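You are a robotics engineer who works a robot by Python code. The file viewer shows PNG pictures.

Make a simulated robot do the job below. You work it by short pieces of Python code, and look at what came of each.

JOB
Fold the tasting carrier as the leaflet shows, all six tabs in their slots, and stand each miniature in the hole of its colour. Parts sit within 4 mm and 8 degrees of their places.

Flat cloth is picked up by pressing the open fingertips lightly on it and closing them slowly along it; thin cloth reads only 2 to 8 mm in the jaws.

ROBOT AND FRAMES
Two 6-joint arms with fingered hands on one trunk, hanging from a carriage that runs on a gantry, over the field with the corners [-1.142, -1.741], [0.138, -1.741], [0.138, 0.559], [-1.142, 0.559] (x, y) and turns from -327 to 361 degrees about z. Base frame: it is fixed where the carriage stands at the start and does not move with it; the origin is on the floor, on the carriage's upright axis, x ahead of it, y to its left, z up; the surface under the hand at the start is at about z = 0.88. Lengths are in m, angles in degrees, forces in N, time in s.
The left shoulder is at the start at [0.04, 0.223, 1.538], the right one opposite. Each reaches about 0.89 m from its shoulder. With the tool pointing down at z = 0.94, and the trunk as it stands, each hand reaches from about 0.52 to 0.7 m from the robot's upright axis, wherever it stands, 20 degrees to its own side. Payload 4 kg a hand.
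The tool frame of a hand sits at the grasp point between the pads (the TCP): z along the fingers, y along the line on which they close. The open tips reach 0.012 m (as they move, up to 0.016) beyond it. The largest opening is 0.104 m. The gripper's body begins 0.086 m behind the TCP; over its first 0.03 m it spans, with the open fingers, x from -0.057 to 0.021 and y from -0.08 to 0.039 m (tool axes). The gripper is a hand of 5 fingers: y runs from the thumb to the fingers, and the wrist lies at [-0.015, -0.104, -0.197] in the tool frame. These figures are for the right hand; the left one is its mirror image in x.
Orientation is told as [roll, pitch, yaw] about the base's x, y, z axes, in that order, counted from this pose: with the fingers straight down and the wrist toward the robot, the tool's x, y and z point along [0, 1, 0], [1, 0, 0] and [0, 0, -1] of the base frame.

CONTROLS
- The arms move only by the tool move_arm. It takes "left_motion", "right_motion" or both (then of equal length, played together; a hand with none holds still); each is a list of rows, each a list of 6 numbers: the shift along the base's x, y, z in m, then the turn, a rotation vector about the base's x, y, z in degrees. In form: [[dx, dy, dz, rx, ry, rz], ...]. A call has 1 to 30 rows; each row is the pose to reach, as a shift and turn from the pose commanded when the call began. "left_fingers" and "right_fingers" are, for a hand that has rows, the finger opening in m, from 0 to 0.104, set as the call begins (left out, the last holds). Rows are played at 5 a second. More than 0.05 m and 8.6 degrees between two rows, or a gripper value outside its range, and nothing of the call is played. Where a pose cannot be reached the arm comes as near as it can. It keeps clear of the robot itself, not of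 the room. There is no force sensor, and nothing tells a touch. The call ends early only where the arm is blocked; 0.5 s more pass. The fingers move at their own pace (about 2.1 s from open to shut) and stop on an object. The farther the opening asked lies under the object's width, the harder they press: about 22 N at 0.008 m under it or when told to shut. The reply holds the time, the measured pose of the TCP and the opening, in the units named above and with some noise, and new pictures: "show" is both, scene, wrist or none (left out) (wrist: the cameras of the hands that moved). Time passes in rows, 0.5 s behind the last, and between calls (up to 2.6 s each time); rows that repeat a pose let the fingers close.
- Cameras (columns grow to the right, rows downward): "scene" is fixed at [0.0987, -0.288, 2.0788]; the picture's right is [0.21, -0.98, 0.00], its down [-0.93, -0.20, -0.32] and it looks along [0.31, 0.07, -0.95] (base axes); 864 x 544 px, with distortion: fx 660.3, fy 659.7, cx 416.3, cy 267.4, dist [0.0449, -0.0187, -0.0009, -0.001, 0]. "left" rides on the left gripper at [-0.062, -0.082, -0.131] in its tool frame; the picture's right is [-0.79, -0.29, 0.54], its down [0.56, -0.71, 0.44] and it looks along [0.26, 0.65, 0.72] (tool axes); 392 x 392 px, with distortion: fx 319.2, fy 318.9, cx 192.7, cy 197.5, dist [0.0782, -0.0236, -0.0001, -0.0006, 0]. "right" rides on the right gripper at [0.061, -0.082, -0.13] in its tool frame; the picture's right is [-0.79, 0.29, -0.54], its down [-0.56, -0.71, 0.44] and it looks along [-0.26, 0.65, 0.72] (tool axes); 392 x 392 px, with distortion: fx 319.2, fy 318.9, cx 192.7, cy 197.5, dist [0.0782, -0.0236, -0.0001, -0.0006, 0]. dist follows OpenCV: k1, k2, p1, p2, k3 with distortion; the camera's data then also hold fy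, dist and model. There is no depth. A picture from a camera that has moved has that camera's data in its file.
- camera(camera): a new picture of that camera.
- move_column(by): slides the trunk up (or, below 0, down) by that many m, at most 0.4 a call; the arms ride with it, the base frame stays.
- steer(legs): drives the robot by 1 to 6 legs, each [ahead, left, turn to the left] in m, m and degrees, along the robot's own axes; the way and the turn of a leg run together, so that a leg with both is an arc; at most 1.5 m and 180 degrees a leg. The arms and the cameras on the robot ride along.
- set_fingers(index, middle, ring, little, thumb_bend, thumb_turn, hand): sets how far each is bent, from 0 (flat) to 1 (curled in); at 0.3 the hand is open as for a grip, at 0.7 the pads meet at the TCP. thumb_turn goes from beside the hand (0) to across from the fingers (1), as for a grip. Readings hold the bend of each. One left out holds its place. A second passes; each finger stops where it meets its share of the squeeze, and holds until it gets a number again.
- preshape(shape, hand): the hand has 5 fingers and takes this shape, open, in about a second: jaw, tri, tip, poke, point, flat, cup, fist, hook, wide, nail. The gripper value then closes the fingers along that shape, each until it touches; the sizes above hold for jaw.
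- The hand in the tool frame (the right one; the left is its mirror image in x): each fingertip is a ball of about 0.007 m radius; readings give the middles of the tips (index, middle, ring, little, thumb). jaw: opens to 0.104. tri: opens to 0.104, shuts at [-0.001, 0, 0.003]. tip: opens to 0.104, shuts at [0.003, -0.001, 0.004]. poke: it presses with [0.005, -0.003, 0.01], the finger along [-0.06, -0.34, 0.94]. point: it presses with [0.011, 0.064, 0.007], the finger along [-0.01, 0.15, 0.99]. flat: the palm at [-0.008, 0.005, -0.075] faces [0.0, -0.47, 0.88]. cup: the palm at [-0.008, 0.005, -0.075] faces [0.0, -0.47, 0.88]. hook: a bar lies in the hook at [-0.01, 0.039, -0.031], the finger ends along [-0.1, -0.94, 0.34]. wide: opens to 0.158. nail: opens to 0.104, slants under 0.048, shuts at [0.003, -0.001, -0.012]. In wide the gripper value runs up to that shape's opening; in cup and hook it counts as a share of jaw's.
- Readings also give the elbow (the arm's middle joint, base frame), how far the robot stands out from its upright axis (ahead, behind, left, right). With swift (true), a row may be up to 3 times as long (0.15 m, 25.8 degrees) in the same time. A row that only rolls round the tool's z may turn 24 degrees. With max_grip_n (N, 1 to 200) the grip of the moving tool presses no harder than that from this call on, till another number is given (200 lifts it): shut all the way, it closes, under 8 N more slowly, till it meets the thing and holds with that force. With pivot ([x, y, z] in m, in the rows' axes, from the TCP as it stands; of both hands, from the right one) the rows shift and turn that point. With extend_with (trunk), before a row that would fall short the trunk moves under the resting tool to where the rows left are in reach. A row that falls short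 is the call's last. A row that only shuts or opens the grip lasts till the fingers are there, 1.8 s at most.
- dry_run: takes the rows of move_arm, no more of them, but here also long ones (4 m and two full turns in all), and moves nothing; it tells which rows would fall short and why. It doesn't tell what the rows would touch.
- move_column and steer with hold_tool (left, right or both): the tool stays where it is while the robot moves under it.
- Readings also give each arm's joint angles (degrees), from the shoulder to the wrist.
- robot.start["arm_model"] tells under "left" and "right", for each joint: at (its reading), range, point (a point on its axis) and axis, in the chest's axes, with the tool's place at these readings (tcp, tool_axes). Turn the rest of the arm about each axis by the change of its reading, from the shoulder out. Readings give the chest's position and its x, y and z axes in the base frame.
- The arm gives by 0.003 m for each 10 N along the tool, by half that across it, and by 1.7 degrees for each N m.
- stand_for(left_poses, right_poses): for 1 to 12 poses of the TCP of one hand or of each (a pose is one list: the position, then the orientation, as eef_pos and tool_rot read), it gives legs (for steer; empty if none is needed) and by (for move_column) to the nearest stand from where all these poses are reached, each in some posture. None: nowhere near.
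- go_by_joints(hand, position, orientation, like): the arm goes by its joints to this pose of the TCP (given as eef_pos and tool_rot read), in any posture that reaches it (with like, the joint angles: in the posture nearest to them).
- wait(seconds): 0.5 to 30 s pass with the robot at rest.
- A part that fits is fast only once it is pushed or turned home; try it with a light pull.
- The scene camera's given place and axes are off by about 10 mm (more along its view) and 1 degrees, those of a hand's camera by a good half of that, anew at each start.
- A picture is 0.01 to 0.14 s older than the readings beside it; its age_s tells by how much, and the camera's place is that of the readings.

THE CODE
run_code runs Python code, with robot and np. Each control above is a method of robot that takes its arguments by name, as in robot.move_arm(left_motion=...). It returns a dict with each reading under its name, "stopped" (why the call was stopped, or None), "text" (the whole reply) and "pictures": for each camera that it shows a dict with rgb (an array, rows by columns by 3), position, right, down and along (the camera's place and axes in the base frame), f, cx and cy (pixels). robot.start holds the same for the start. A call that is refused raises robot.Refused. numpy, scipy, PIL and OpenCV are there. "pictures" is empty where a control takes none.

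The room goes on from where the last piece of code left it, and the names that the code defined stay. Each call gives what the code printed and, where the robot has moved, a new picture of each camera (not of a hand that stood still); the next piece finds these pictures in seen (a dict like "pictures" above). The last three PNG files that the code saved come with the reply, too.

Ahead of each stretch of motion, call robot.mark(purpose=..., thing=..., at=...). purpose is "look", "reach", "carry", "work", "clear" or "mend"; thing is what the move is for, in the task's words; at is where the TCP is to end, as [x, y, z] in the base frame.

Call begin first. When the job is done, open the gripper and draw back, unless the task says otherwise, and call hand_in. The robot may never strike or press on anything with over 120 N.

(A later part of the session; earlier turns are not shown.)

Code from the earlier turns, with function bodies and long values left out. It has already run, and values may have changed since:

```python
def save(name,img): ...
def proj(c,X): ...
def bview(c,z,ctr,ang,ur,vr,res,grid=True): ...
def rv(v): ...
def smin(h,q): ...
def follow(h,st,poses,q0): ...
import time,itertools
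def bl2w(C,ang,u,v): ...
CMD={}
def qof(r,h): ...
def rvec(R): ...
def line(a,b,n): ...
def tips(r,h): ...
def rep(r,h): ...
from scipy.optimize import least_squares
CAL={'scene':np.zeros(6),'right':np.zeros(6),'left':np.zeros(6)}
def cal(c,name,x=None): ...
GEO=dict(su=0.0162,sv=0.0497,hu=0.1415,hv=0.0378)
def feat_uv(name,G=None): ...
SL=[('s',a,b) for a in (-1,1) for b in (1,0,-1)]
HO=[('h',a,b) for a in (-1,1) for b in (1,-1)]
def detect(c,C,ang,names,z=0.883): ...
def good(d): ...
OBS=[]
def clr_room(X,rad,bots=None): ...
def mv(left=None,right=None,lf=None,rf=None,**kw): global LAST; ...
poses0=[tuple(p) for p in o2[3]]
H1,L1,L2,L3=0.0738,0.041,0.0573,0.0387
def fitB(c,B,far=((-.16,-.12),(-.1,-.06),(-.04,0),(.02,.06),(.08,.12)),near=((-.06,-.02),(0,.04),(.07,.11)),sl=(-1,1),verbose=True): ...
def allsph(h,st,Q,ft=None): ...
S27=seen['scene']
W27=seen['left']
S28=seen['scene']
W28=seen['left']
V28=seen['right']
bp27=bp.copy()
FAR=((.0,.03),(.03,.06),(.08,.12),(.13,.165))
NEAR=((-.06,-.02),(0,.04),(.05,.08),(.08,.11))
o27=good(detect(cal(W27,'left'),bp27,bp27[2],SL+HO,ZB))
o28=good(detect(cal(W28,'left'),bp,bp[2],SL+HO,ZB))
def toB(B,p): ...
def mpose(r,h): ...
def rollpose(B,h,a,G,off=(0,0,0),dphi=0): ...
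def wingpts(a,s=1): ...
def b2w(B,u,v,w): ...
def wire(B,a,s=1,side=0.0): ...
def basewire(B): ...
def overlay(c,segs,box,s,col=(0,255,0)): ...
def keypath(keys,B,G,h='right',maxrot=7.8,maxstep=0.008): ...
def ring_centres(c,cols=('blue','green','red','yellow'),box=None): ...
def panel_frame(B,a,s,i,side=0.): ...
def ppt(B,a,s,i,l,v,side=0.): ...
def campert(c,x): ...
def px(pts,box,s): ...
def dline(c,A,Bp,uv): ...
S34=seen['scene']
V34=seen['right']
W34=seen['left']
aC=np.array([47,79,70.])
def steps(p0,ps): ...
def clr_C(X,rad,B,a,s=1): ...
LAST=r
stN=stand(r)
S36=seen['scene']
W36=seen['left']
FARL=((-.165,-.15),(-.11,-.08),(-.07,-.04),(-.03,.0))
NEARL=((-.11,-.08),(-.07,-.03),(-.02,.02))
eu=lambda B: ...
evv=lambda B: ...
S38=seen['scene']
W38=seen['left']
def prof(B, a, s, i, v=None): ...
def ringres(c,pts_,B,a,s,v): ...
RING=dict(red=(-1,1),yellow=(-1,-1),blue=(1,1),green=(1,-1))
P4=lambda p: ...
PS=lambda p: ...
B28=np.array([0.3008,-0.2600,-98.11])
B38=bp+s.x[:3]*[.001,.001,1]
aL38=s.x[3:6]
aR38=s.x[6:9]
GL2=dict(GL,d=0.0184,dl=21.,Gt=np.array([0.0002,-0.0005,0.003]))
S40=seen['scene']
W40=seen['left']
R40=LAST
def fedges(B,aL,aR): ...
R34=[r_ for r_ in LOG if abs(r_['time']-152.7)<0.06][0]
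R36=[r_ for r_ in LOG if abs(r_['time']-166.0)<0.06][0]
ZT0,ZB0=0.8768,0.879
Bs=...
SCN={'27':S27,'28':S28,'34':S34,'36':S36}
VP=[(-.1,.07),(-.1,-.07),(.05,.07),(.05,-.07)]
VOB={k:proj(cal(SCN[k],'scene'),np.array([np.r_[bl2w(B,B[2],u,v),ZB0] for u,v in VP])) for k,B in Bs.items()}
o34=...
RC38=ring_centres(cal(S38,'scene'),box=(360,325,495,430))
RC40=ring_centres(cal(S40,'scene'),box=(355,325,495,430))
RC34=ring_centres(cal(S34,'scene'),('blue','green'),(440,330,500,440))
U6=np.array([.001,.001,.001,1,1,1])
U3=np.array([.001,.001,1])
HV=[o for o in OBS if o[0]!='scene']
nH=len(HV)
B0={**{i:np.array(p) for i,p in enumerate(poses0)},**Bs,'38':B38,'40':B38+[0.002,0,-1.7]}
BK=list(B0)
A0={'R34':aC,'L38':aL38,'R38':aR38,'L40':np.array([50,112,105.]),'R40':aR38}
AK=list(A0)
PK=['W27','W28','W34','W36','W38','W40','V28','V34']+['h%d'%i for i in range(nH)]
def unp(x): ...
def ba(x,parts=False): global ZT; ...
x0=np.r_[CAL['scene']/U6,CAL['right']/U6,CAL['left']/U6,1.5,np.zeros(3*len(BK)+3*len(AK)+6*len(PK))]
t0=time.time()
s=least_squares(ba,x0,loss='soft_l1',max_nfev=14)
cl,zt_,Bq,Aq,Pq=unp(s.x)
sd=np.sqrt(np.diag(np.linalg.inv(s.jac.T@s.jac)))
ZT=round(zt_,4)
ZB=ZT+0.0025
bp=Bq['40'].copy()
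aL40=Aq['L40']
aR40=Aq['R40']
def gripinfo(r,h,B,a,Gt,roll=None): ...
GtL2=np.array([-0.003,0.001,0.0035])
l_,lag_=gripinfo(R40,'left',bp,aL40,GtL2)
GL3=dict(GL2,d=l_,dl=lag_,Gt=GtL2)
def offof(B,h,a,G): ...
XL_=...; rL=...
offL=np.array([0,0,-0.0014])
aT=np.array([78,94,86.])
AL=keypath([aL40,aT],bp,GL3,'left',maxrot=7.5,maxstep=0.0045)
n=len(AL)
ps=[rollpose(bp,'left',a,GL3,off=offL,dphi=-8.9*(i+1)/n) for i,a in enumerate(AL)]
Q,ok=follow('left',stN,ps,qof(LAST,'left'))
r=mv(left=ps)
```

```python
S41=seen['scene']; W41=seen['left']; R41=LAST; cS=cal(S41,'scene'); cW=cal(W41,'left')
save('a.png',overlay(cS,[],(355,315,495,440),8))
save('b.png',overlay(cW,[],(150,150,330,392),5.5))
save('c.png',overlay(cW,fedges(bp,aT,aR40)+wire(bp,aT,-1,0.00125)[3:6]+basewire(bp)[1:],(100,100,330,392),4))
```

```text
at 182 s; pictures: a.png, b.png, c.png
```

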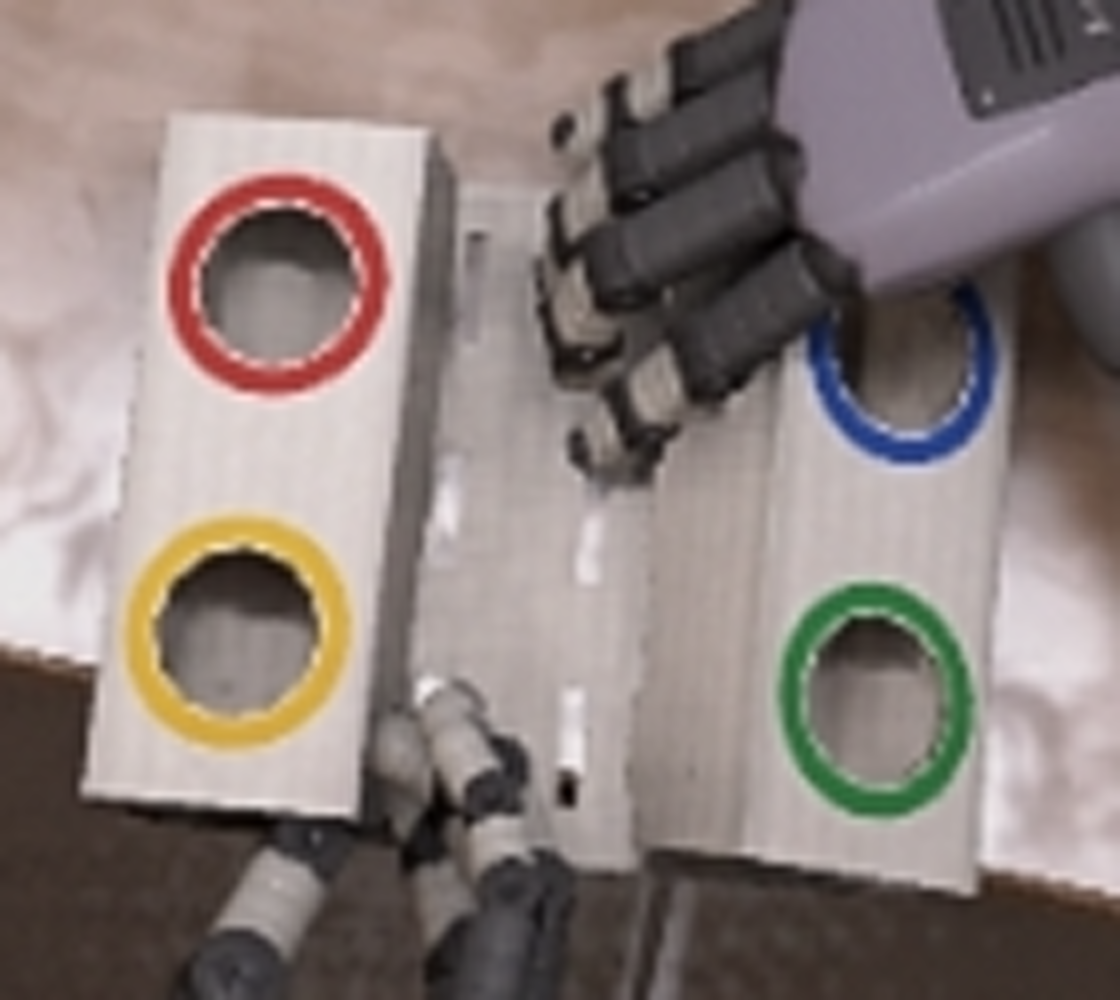

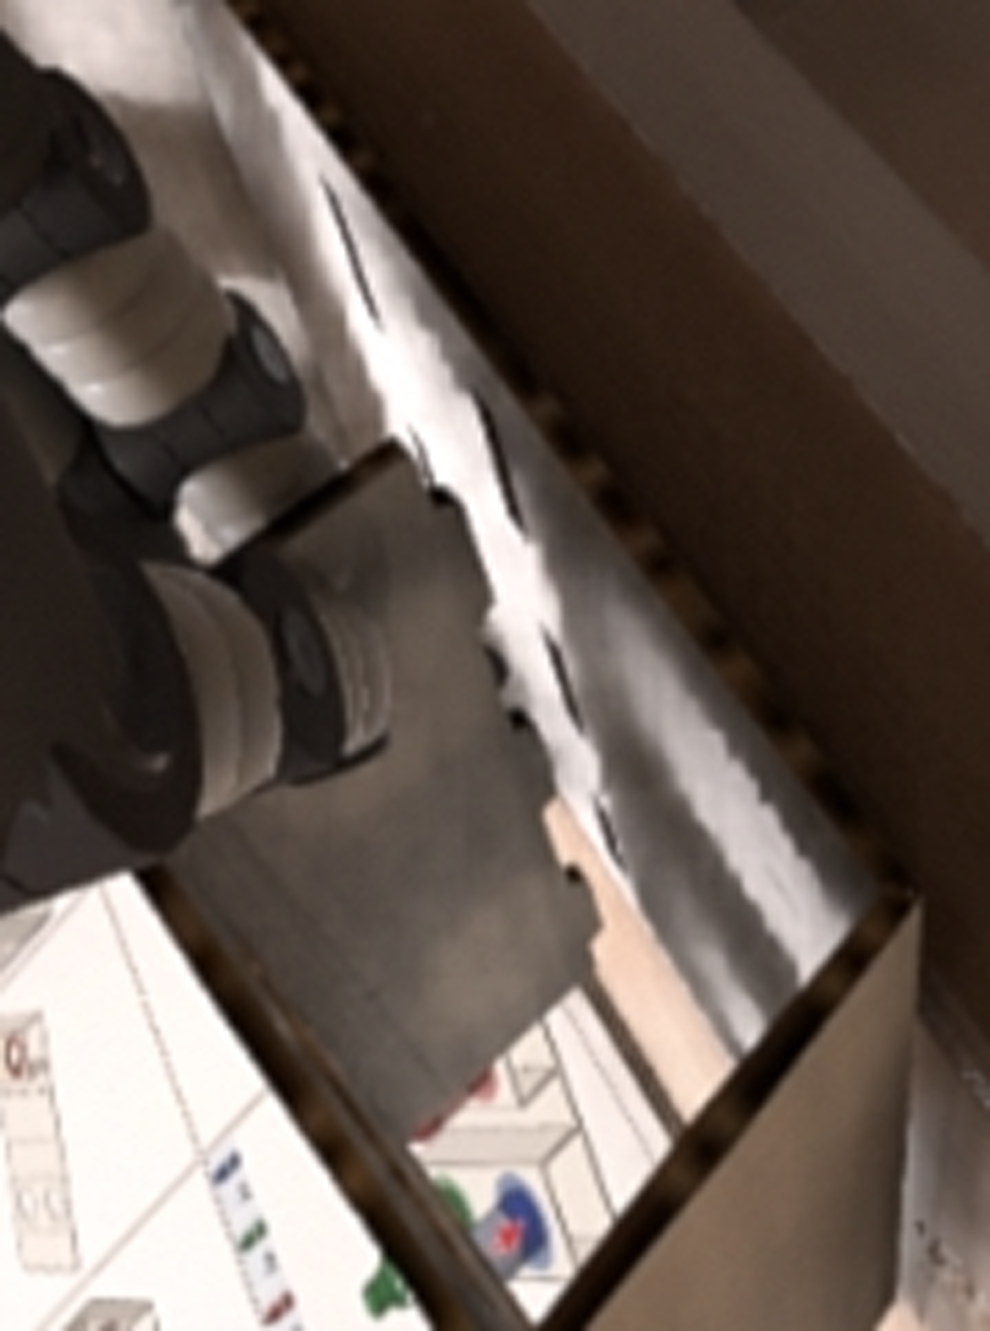

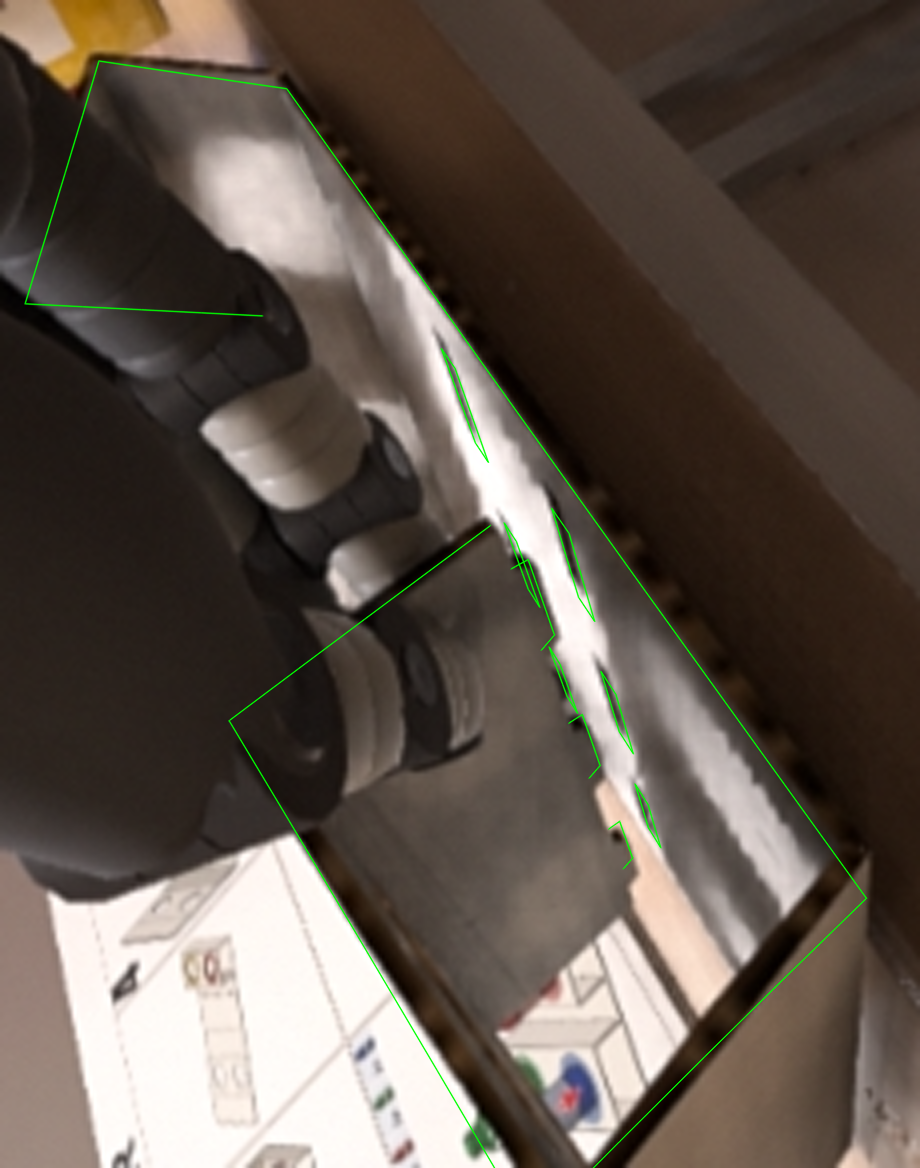

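```python
def mpt(key,B,aL,aR):
    k=key[0]; A=lambda s_:aL if s_<0 else aR
    if k=='f': return prof(B,A(key[1]),key[1],key[2])            # front profile corner (s,i)
    if k=='s': return b2w(B,*feat_uv(key),0.00125)
    if k=='b': return b2w(B,*key[1:])
    if k=='t': return ppt(B,A(key[1]),key[1],2,L3+0.00145,key[2]*GEO['sv']-0.0111)   # near side face of tab
    if k=='p': return ppt(B,A(key[1]),key[1],*key[2:])
def fitstate(B0,aL0,aR0,views,S=None,RC=None,prior=(3,3,3),pa=(30,30),tilt=False,verbose=True):
    # views: (cam, is_hand, pts[(key,uv)], lines[(keyA,keyB,uvs)], sigma)
    nh=sum(v[1] for v in views)
    def f(x):
        B=B0+x[:3]*U3; aL=aL0+x[3:6]; aR=aR0+x[6:9]; r=[]; j=0
        for c,ish,pts_,lns,sg in views:
            if ish: c=campert(c,x[9+6*j:15+6*j]*U6); j+=1
            if pts_: r.append((proj(c,np.array([mpt(k,B,aL,aR) for k,_ in pts_]))-np.array([uv for _,uv in pts_])).ravel()/sg)
            for ka,kb,uv in lns: r.append(dline(c,mpt(ka,B,aL,aR),mpt(kb,B,aL,aR),uv)/sg)
        n0=sum(len(q) for q in r)
        if RC: r+=[ringres(S,p_[::2],B,aL if RING[k][0]<0 else aR,*RING[k])*1.3 for k,p_ in RC.items() if len(p_)>20]
        r+=[x[:3]/prior,x[3:6]/pa[0],x[6:9]/pa[1],x[9:]/np.tile([1,1,1,.15,.15,.15],nh)]; f.n0=n0
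        return np.concatenate(r)
    s=least_squares(f,np.zeros(9+6*nh),loss='soft_l1'); x=s.x
    B,aL,aR=B0+x[:3]*U3,aL0+x[3:6],aR0+x[6:9]
    if verbose: print('B',B.round(4),'aL',aL.round(1),'aR',aR.round(1),'cam',x[9:].round(1)); print('res',s.fun[:f.n0].round(1))
    return B,aL,aR
def tabpos(a):
    P_,f=wingpts(a); return (P_[3]+0.0029*np.array([np.cos(f[2]),np.sin(f[2])]))*1000
Z=lambda box,s:(lambda *p:px(p,box,s)[0] if np.ndim(p)==1 else px(p,box,s))
zb=Z((150,150),5.5); zc=Z((100,100),4); zs=Z((355,315),8)
ptsW=[(('f',-1,0),zb(905,893)),(('f',-1,3),zb(397,447)),(('s',-1,-1),zb(500,465)),(('s',-1,0),zb(563,676)),(('s',-1,1),zb(607,832)),(('s',1,-1),zb(352,252)),
      (('t',-1,-1),zb(441,496)),(('t',-1,0),zb(517,717)),(('t',-1,1),zb(573,873)),(('f',1,0),zc(277,73)),(('f',1,1),zc(95,62))]
lnsW=[(('f',-1,0),('f',-1,1),zb((820,1005),(700,1150),(570,1305))),(('f',-1,1),('f',-1,2),zb((165,905),(330,1130),(450,1300))),(('f',-1,2),('f',-1,3),zb((250,550),(330,495))),(('f',-1,0),('f',1,0),zb((270,50),(560,440),(790,745)))]
ptsS=[(('s',1,-1),zs(570,748)),(('s',-1,1),zs(473,286))]
RC=ring_centres(cS,box=(360,325,495,430))
B41,aL41,aR41=fitstate(bp,aT,aR40,[(cW,1,ptsW,lnsW,0.8),(cS,0,ptsS,[],0.4)],cS,RC,pa=(30,3))
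print('tab u,w',tabpos(aL41)); l_,lag_=gripinfo(R41,'left',B41,aL41,GtL2)
save('c.png',overlay(cW,fedges(B41,aL41,aR41)+wire(B41,aL41,-1,0.00125)[3:6]+basewire(B41)[1:],(100,100,330,392),4))
```

```text
Traceback (most recent call last):
  File "code151", line 34, in <module>
    B41,aL41,aR41=fitstate(bp,aT,aR40,[(cW,1,ptsW,lnsW,0.8),(cS,0,ptsS,[],0.4)],cS,RC,pa=(30,3))
                  ~~~~~~~~^^^^^^^^^^^^^^^^^^^^^^^^^^^^^^^^^^^^^^^^^^^^^^^^^^^^^^^^^^^^^^^^^^^^^^
  File "code151", line 21, in fitstate
    s=least_squares(f,np.zeros(9+6*nh),loss='soft_l1'); x=s.x
  File "code151", line 15, in f
    if pts_: r.append((proj(c,np.array([mpt(k,B,aL,aR) for k,_ in pts_]))-np.array([uv for _,uv in pts_])).ravel()/sg)
                       ~~~~~~~~~~~~~~~~~~~~~~~~~~~~~~~~~~~~~~~~~~~~~~~~~~^~~~~~~~~~~~~~~~~~~~~~~~~~~~~~~~
ValueError: operands could not be broadcast together with shapes (11,2) (11,)
at 182 s; pictures: none, as the robot has not moved
```

```python
Z=lambda box,s:(lambda *p:px(p,box,s))
zb=Z((150,150),5.5); zc=Z((100,100),4); zs=Z((355,315),8)
ptsW=[(('f',-1,0),zb(905,893)),(('f',-1,3),zb(397,447)),(('s',-1,-1),zb(500,465)),(('s',-1,0),zb(563,676)),(('s',-1,1),zb(607,832)),(('s',1,-1),zb(352,252)),
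      (('t',-1,-1),zb(441,496)),(('t',-1,0),zb(517,717)),(('t',-1,1),zb(573,873)),(('f',1,0),zc(277,73)),(('f',1,1),zc(95,62))]
ptsS=[(('s',1,-1),zs(570,748)),(('s',-1,1),zs(473,286))]
B41,aL41,aR41=fitstate(bp,aT,aR40,[(cW,1,ptsW,lnsW,0.8),(cS,0,ptsS,[],0.4)],cS,RC,pa=(30,3))
print('tab u,w',tabpos(aL41)); l_,lag_=gripinfo(R41,'left',B41,aL41,GtL2)
save('c.png',overlay(cW,fedges(B41,aL41,aR41)+wire(B41,aL41,-1,0.00125)[3:6]+basewire(B41)[1:],(100,100,330,392),4))
```

```text
B [  0.295  -0.264 -83.406] aL [71.2 98.7 87.7] aR [ 39.2 112.1  82.7] cam [-1.2  1.8 -0.3  0.  -0.4 -0.1]
res [-1.8 -1.2  1.5 -0.4  0.6  0.6  0.8  1.2  1.1 -0.1  0.7  1.1 -0.9 -0.5  0.  -0.3 -0.1 -1.   1.   0.5 -1.  -2.3 -2.3 -0.7  1.2  0.5  3.7  5.2 -2.1 -1.1 -1.
 -0.9 -0.3  0.2  0.3 -0.5  0.8]
tab u,w [21.683  8.185]
grip l,v,n(mm) [ 23.7 -64.    1.6] roll 277.0 lag 19.4
at 182 s; pictures: c.png
```

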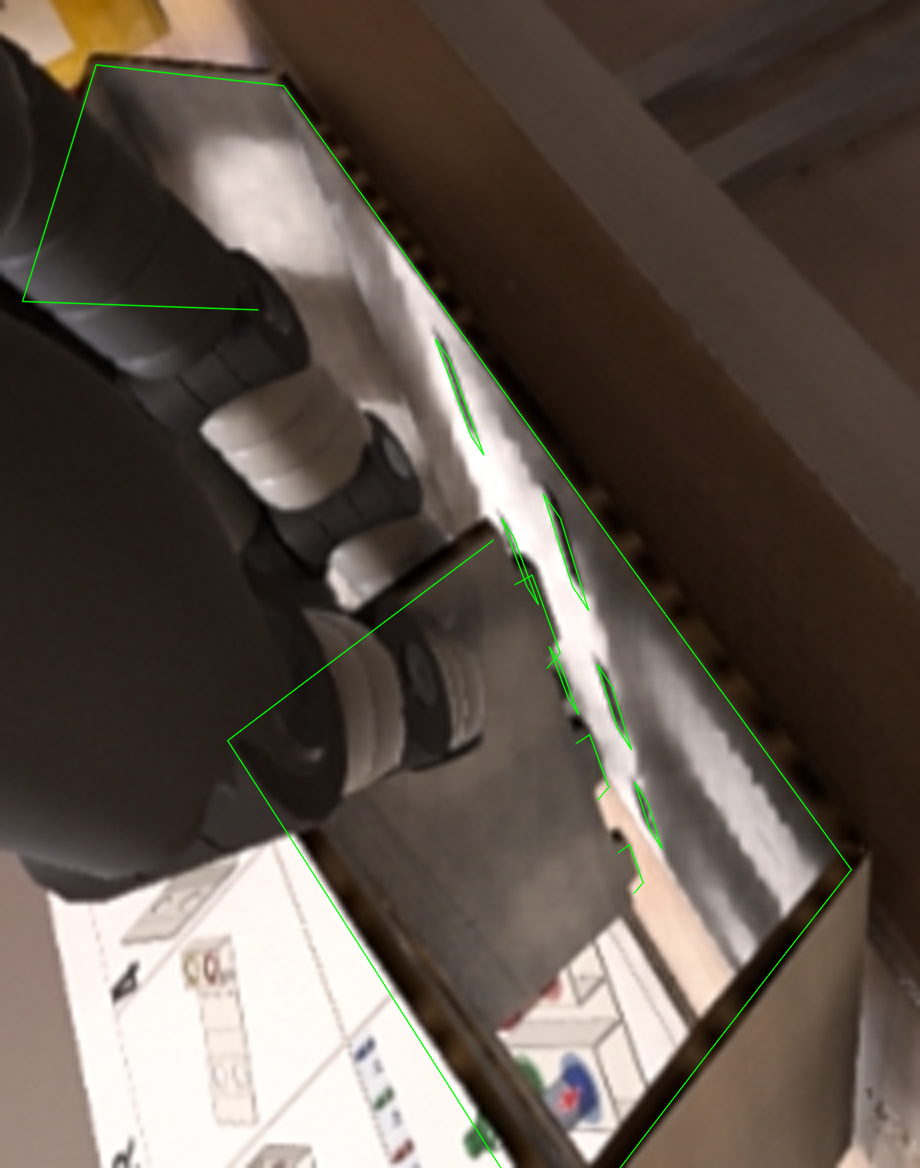

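```python
bp=B41.copy()
def shiftB(h,du=0,dv=0,dw=0,droll=0,Gt=None,base=None):
    # du along the blank's +u, roll in the folding sense, about the grip point
    s_=1 if h=='right' else -1; p,R=base or CMD[h]; Gt=np.zeros(3) if Gt is None else Gt
    R2=rv(evv(bp)*(-s_*droll))@R; return p+R@Gt-R2@Gt+eu(bp)*du+evv(bp)*dv+np.array([0,0,dw]),R2
tg=shiftB('left',du=0.006,dw=-0.0045)
r=mv(left=line(CMD['left'],tg,3)); rep(r,'left'); rep(r,'right'); print(r['left_fingertips'])
```

```text
t 182.9 left [0.2263, -0.2522, 0.9081] [71.0, 6.9, -84.4] err [-0.9  2.2  3.4 -0.1 -0.   0.1] open 0.0 q [-28.2, 10.3, 0.0, 82.3, -74.1, 49.2, -24.9] tipz [0.9   0.916 0.932 0.954 0.907]
t 182.9 right [0.3434, -0.3289, 0.8788] [14.4, -16.8, 110.5] err [2.5 2.2 6.8 1.9 0.1 0.3] open 0.1503 q [23.9, -8.2, 0.0, 35.0, -132.0, 78.1, 77.7] tipz [0.897 0.89  0.889 0.899 0.959]
[[-0.0063, 0.0064, 0.0045], [0.0099, 0.0031, 0.0037], [0.0277, 0.0114, 0.0032], [0.0466, 0.0114, -0.0118], [-0.0009, -0.0058, 0.0033]]
at 183 s; pictures: scene, left
```

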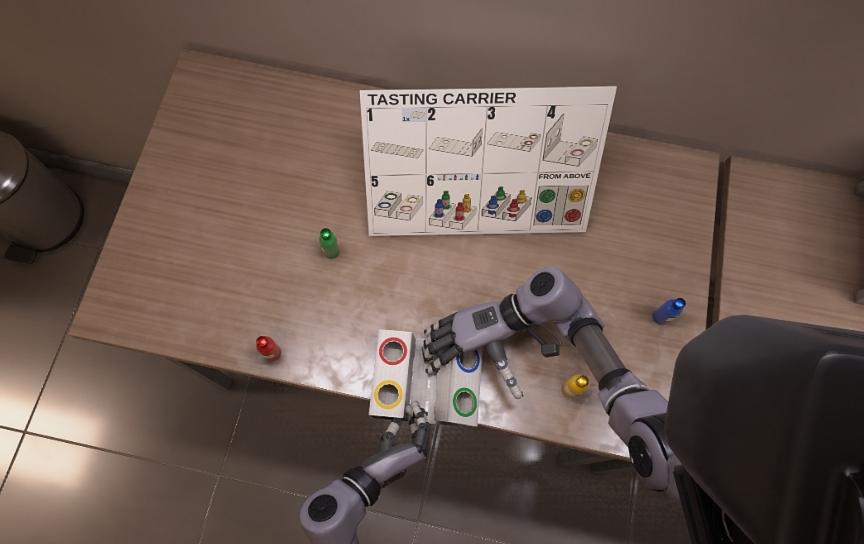

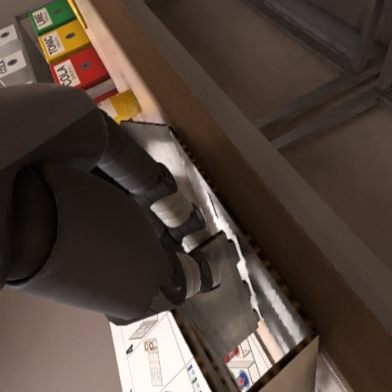

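```python
S42=seen['scene']; W42=seen['left']; R42=LAST; cS=cal(S42,'scene'); cW=cal(W42,'left')
save('a.png',overlay(cS,[],(355,315,495,440),8))
save('b.png',overlay(cW,[],(150,150,330,392),5.5))
save('c.png',overlay(cW,[],(195,190,285,330),10))
```

```text
at 183 s; pictures: a.png, b.png, c.png
```

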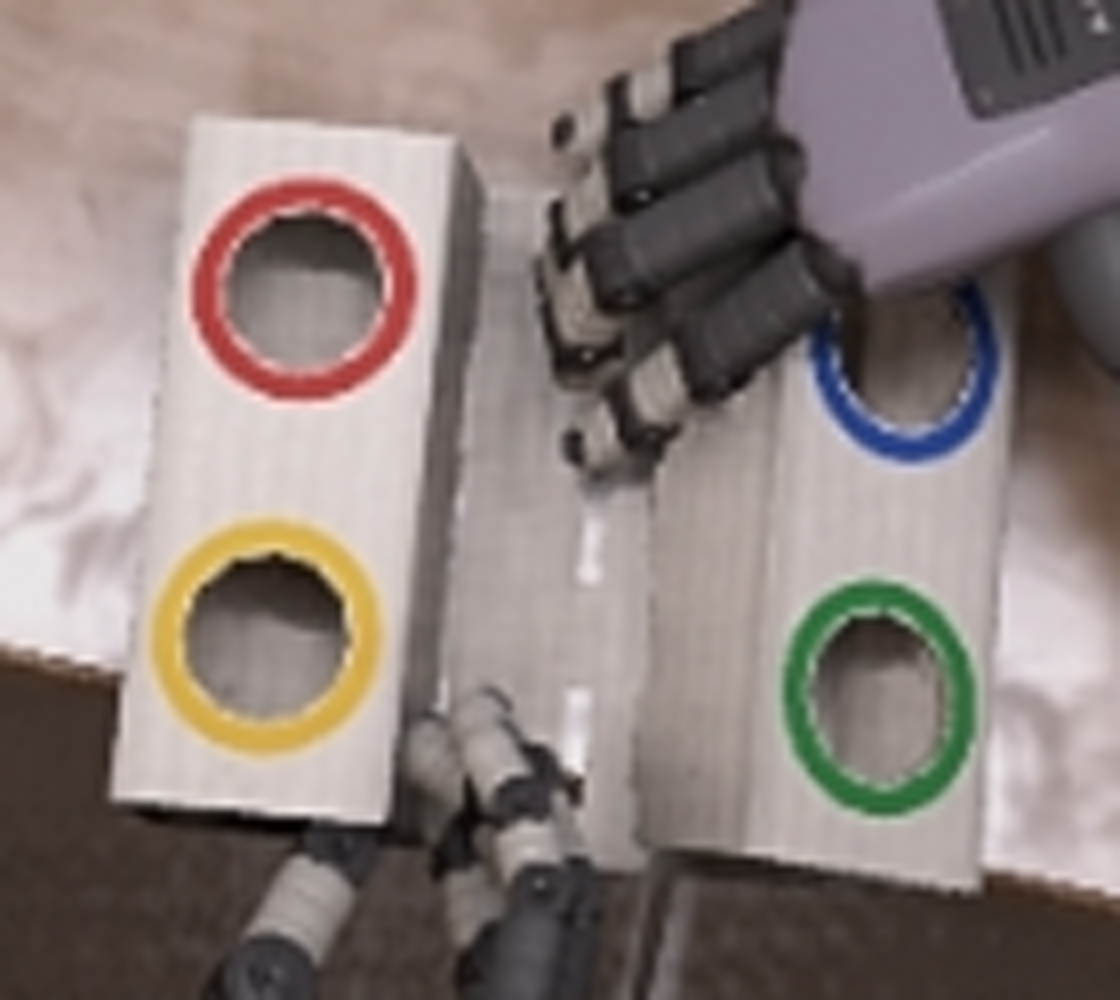

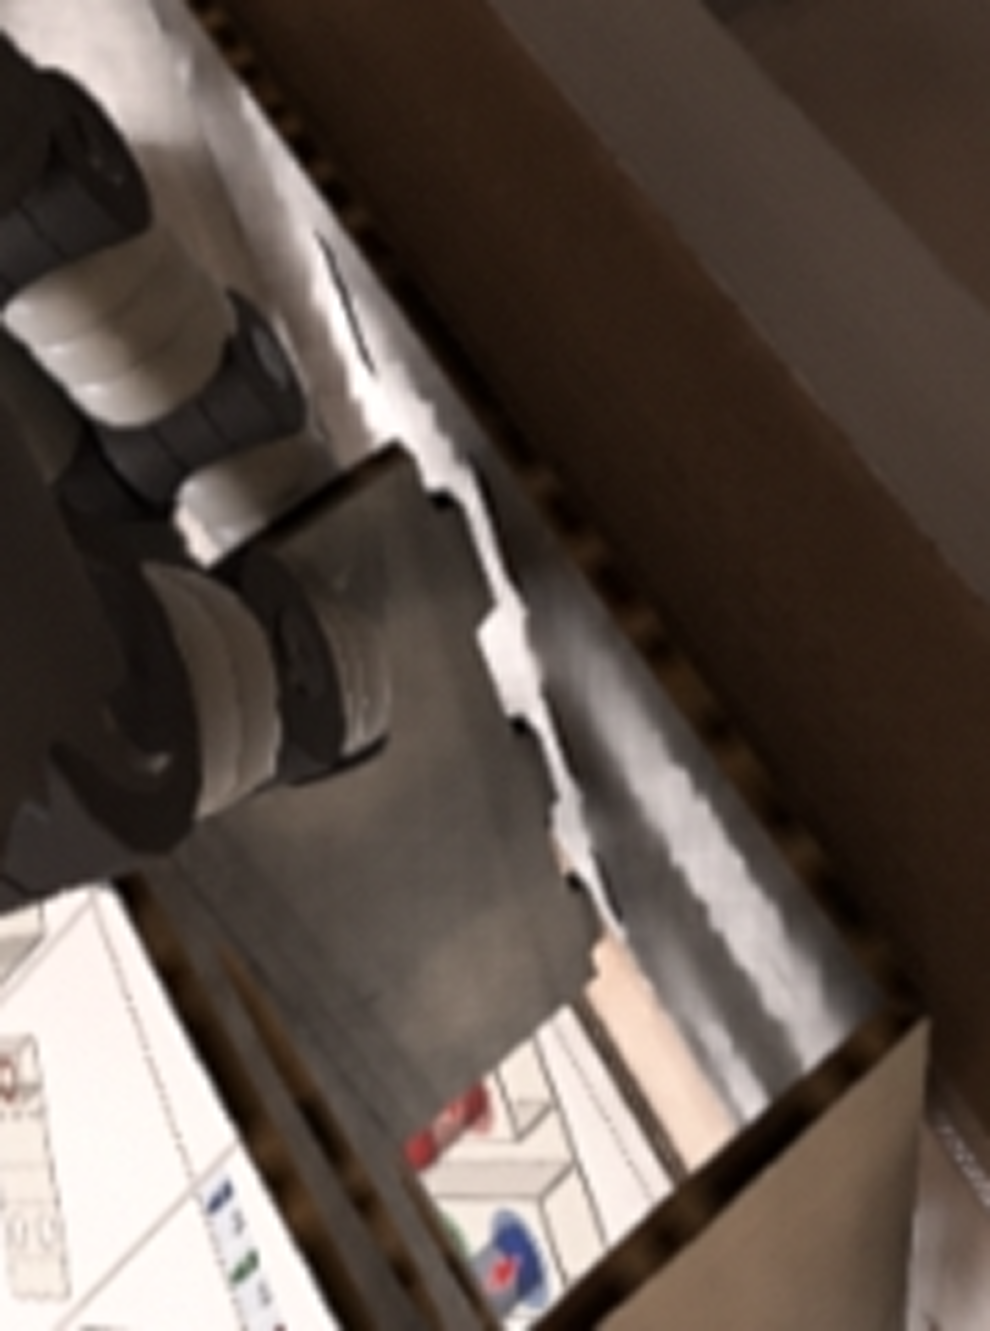

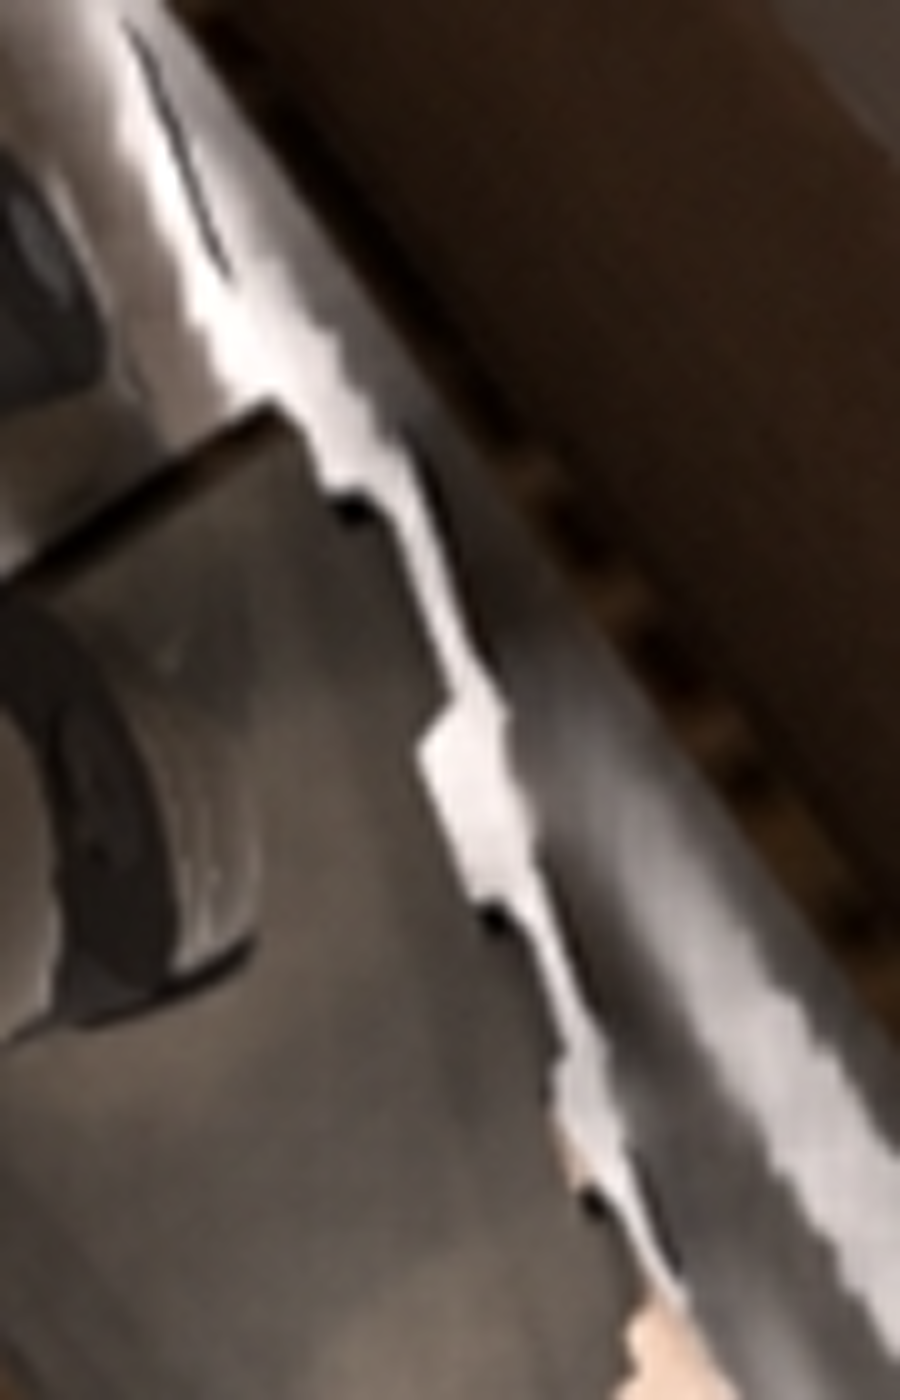

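```python
zd=Z((195,190),10)
ptsW=[(('f',-1,0),zb(912,1012)),(('f',-1,3),zd(272,410)),(('s',-1,-1),zd(452,560)),(('s',-1,0),zd(568,950)),(('s',-1,1),zd(658,1222)),(('s',1,-1),zd(180,150)),
      (('t',-1,-1),zd(352,508)),(('t',-1,0),zd(494,918)),(('t',-1,1),zd(596,1205))]
lnsW=[(('f',-1,0),('f',-1,1),zb((800,1095),(690,1195),(560,1315))),(('f',-1,1),('f',-1,2),zb((135,900),(170,950))),(('f',-1,2),('f',-1,3),zb((250,550),(330,495))),(('f',-1,0),('f',1,0),zb((250,75),(540,490),(700,700),(850,925)))]
ptsS=[(('s',1,0),zs(593,530))]; lnsS=[(('s',1,0),('s',1,-1),zs((574,725),(590,560)))]
RC=ring_centres(cS,box=(360,325,495,430))
B42,aL42,aR42=fitstate(bp,aT,aR41,[(cW,1,ptsW,lnsW,0.8),(cS,0,[],lnsS,0.3)],cS,RC,prior=(1,1,1),pa=(30,3))
print('tab u,w',tabpos(aL42)); l_,lag_=gripinfo(R42,'left',B42,aL42,GtL2)
```

```text
B [  0.295  -0.264 -83.013] aL [79.6 95.8 83.9] aR [ 38.2 112.6  82.7] cam [-0.6  1.5  0.6  0.  -0.2  0. ]
res [-2.2 -3.2  1.9 -0.1  0.4  0.6  1.1  0.1  0.6 -0.1  0.6  1.3 -0.4 -1.   0.2 -0.5  0.1 -0.6 -0.3  0.1  0.3  1.8  3.8 -0.7 -0.5 -0.2 -0.7  1.5 -0.1  0.1 -0.3]
tab u,w [16.315  4.144]
grip l,v,n(mm) [ 23.1 -64.3   0.5] roll 276.9 lag 17.7
at 183 s; pictures: none, as the robot has not moved
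```

```python
bp=B42.copy()
ps=[shiftB('left',du=du,dw=dw) for du,dw in ((0,-0.002),(0,-0.004),(0.0003,-0.0058),(0.0005,-0.007))]
r=mv(left=ps); rep(r,'left'); rep(r,'right'); print(r['left_fingertips'])
r_=robot.camera(camera='left'); W43=r_['pictures']['left']
save('c.png',overlay(W43,[],(150,150,330,392),5.5))
```

```text
t 184.3 left [0.2277, -0.2527, 0.9039] [71.2, 6.9, -84.5] err [ 0.4  2.2  6.2 -0.1 -0.2  0. ] open 0.0 q [-27.8, 9.9, 0.0, 81.1, -73.4, 49.6, -26.4] tipz [0.896 0.912 0.927 0.95  0.904]
t 184.3 right [0.3435, -0.3288, 0.8787] [14.5, -16.8, 110.7] err [2.6 2.3 6.7 1.9 0.2 0.6] open 0.1493 q [23.9, -8.2, 0.0, 35.0, -132.0, 78.1, 77.6] tipz [0.896 0.89  0.889 0.898 0.959]
[[-0.0063, 0.0064, 0.0045], [0.0103, 0.0039, 0.0041], [0.0277, 0.0114, 0.0032], [0.0466, 0.0114, -0.0118], [0.0003, -0.006, 0.0027]]
at 184 s; pictures: scene, left, c.png
```

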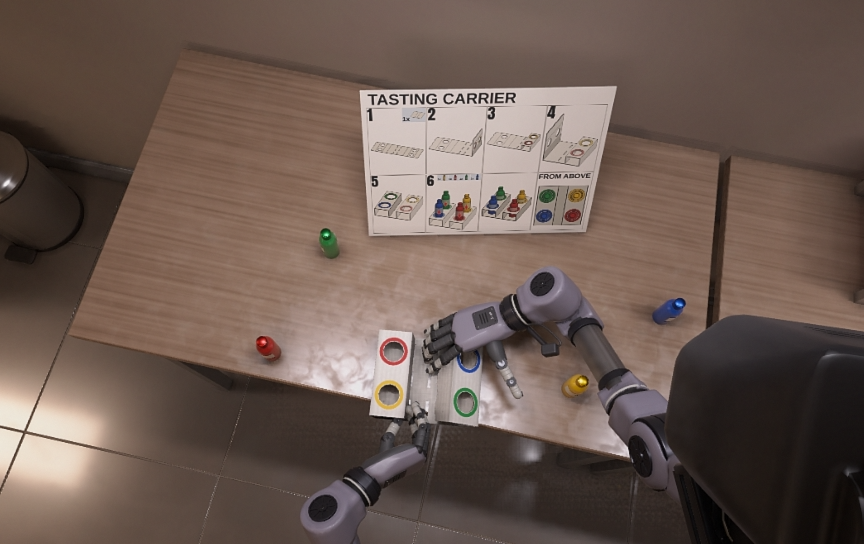

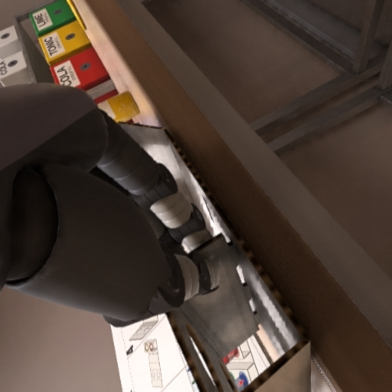

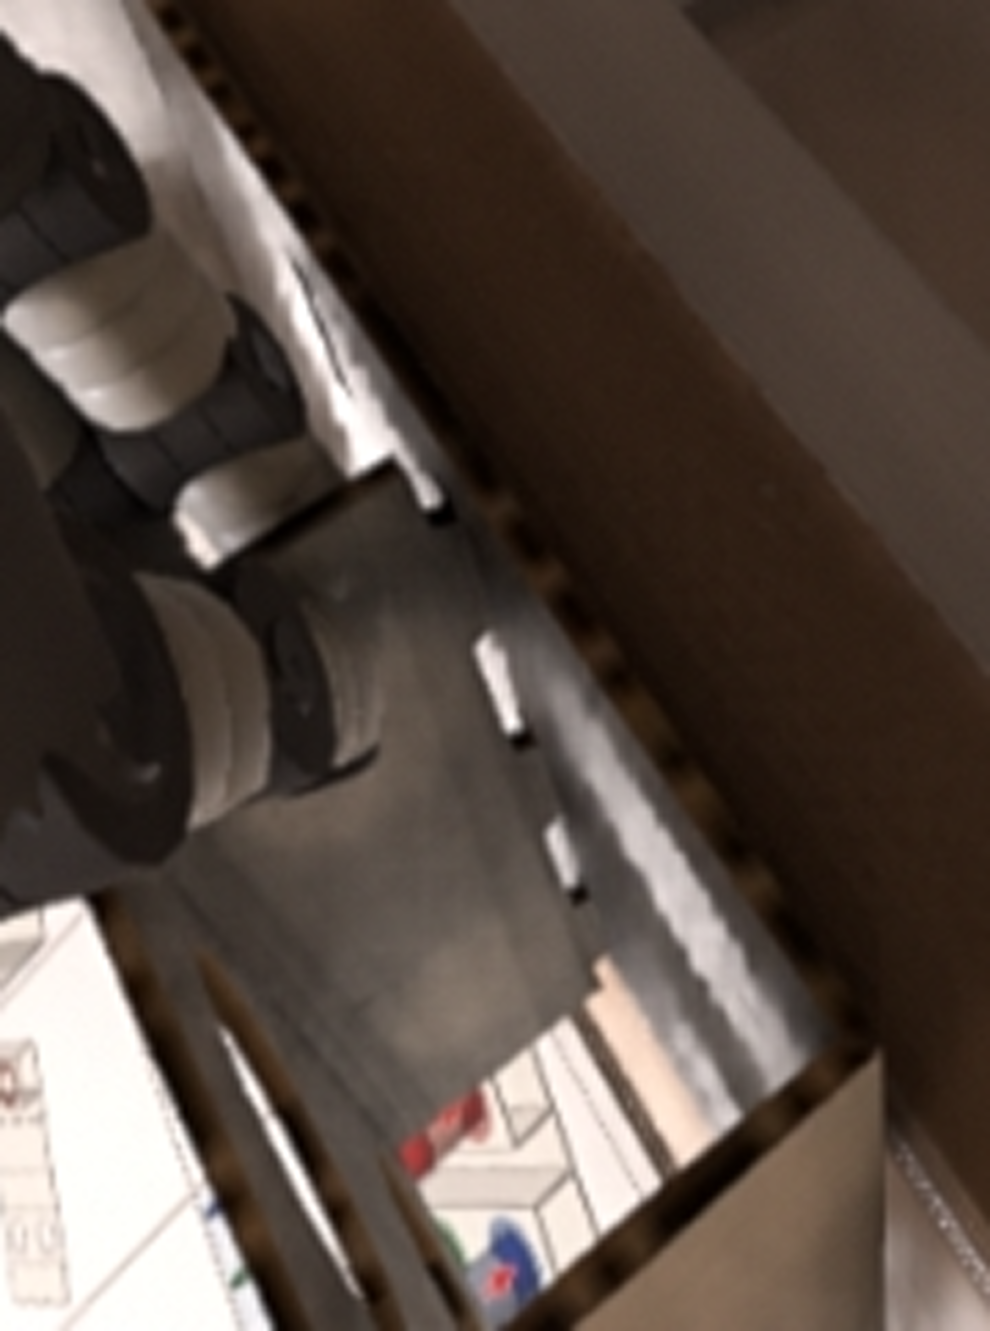

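```python
S43=seen['scene']; R43=LAST; cS=cal(S43,'scene'); cW=cal(W43,'left')
Ss43=[S43]+[robot.camera(camera='scene')['pictures']['scene'] for _ in range(2)]
Sav=dict(S43); Sav['rgb']=np.mean([s_['rgb'] for s_ in Ss43],0).round().astype(np.uint8); cSa=cal(Sav,'scene')
save('a.png',np.hstack([bview(cal(S41,'scene'),ZB,bp[:2],bp[2],(-0.05,0.035),(-0.09,0.09),0.00016),bview(cSa,ZB,bp[:2],bp[2],(-0.05,0.035),(-0.09,0.09),0.00016)]))
im=overlay(cW,[],(195,190,285,335),9); im=(255*(im/255.)**0.6).astype(np.uint8); save('c.png',im)
```

```text
at 185 s; pictures: a.png, c.png
```

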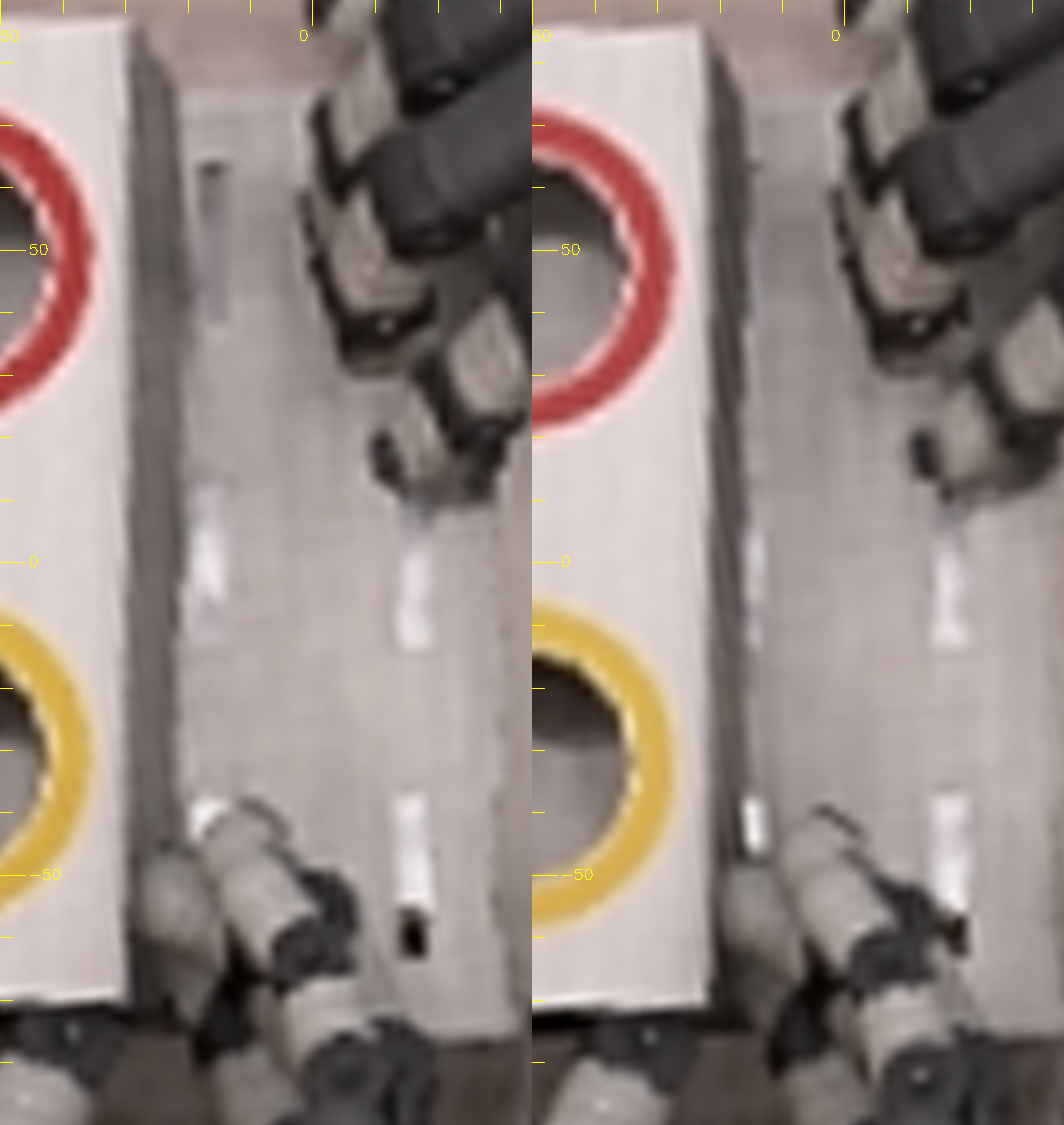

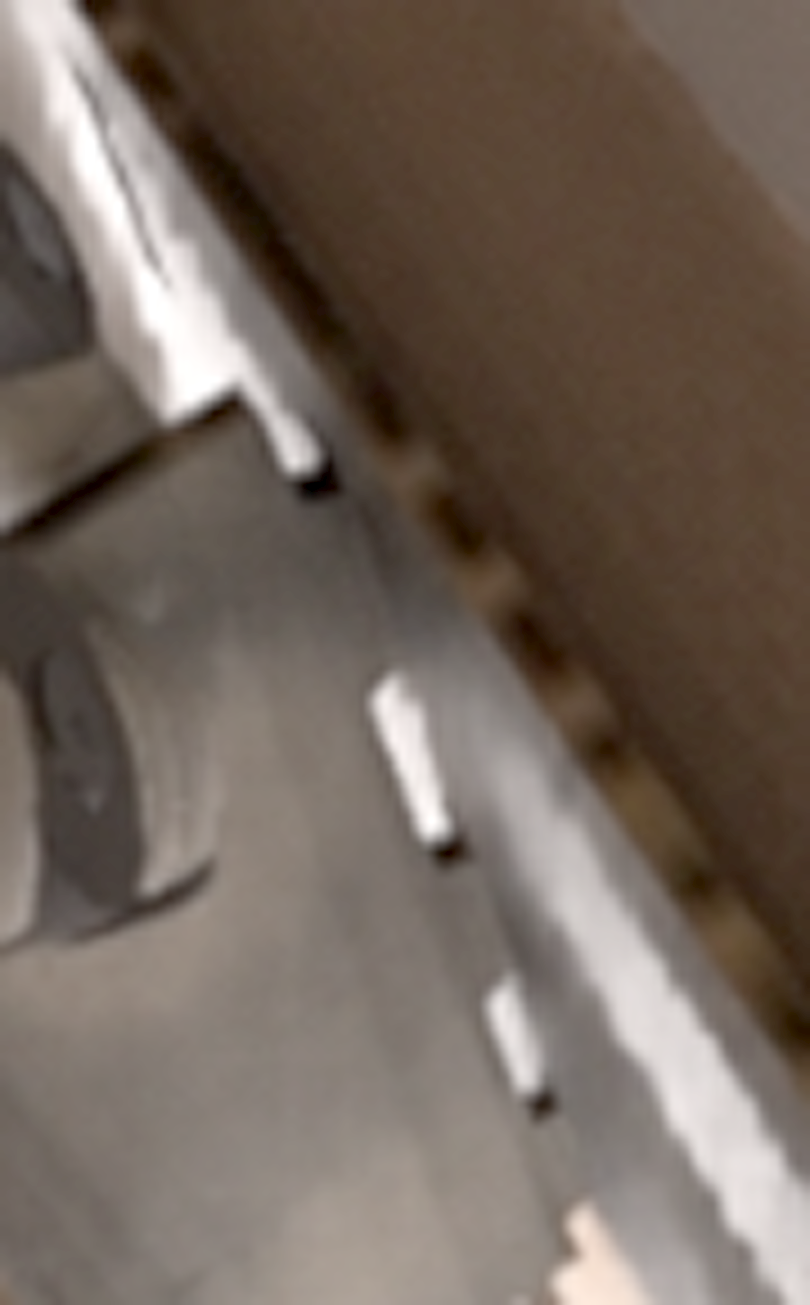

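```python
ps=[shiftB('left',du=du,dw=dw) for du,dw in ((0.0002,0.0028),(0.0014,0.0032),(0.0014,0.0015),(0.0014,-0.0005),(0.0015,-0.002))]
r=mv(left=ps); rep(r,'left'); rep(r,'right'); print(r['left_fingertips'])
```

```text
t 186.1 left [0.2277, -0.254, 0.9017] [71.1, 6.8, -84.6] err [ 0.2  2.4  6.  -0.2 -0.1 -0.1] open 0.0 q [-27.6, 9.6, 0.0, 80.6, -73.7, 49.6, -26.6] tipz [0.894 0.91  0.925 0.948 0.902]
t 186.1 right [0.3436, -0.3291, 0.8788] [14.4, -16.8, 110.6] err [2.7 2.  6.8 1.9 0.1 0.4] open 0.1494 q [23.9, -8.2, 0.0, 34.9, -131.9, 78.1, 77.7] tipz [0.897 0.89  0.889 0.899 0.959]
[[-0.0063, 0.0064, 0.0045], [0.0103, 0.0039, 0.0041], [0.0277, 0.0114, 0.0032], [0.0466, 0.0114, -0.0118], [0.0003, -0.006, 0.0027]]
at 186 s; pictures: scene
```

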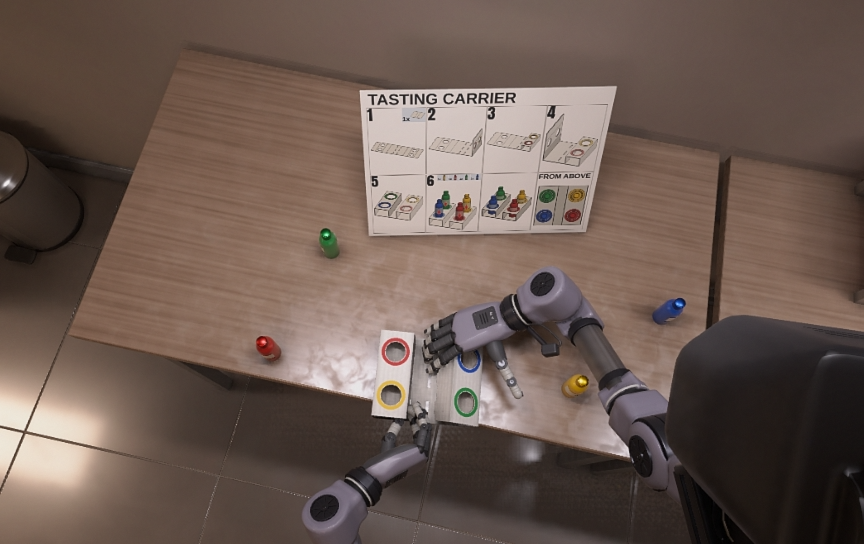

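```python
S44=seen['scene']; R44=LAST; W44=robot.camera(camera='left')['pictures']['left']; cW=cal(W44,'left'); cS=cal(S44,'scene')
gam=lambda im,g_=0.65:(255*(im/255.)**g_).astype(np.uint8)
save('c.png',gam(overlay(cW,[],(150,150,330,392),5.5)))
save('a.png',bview(cS,ZB,bp[:2],bp[2],(-0.1,0.05),(-0.09,0.09),0.0002))
```

```text
at 186 s; pictures: c.png, a.png
```

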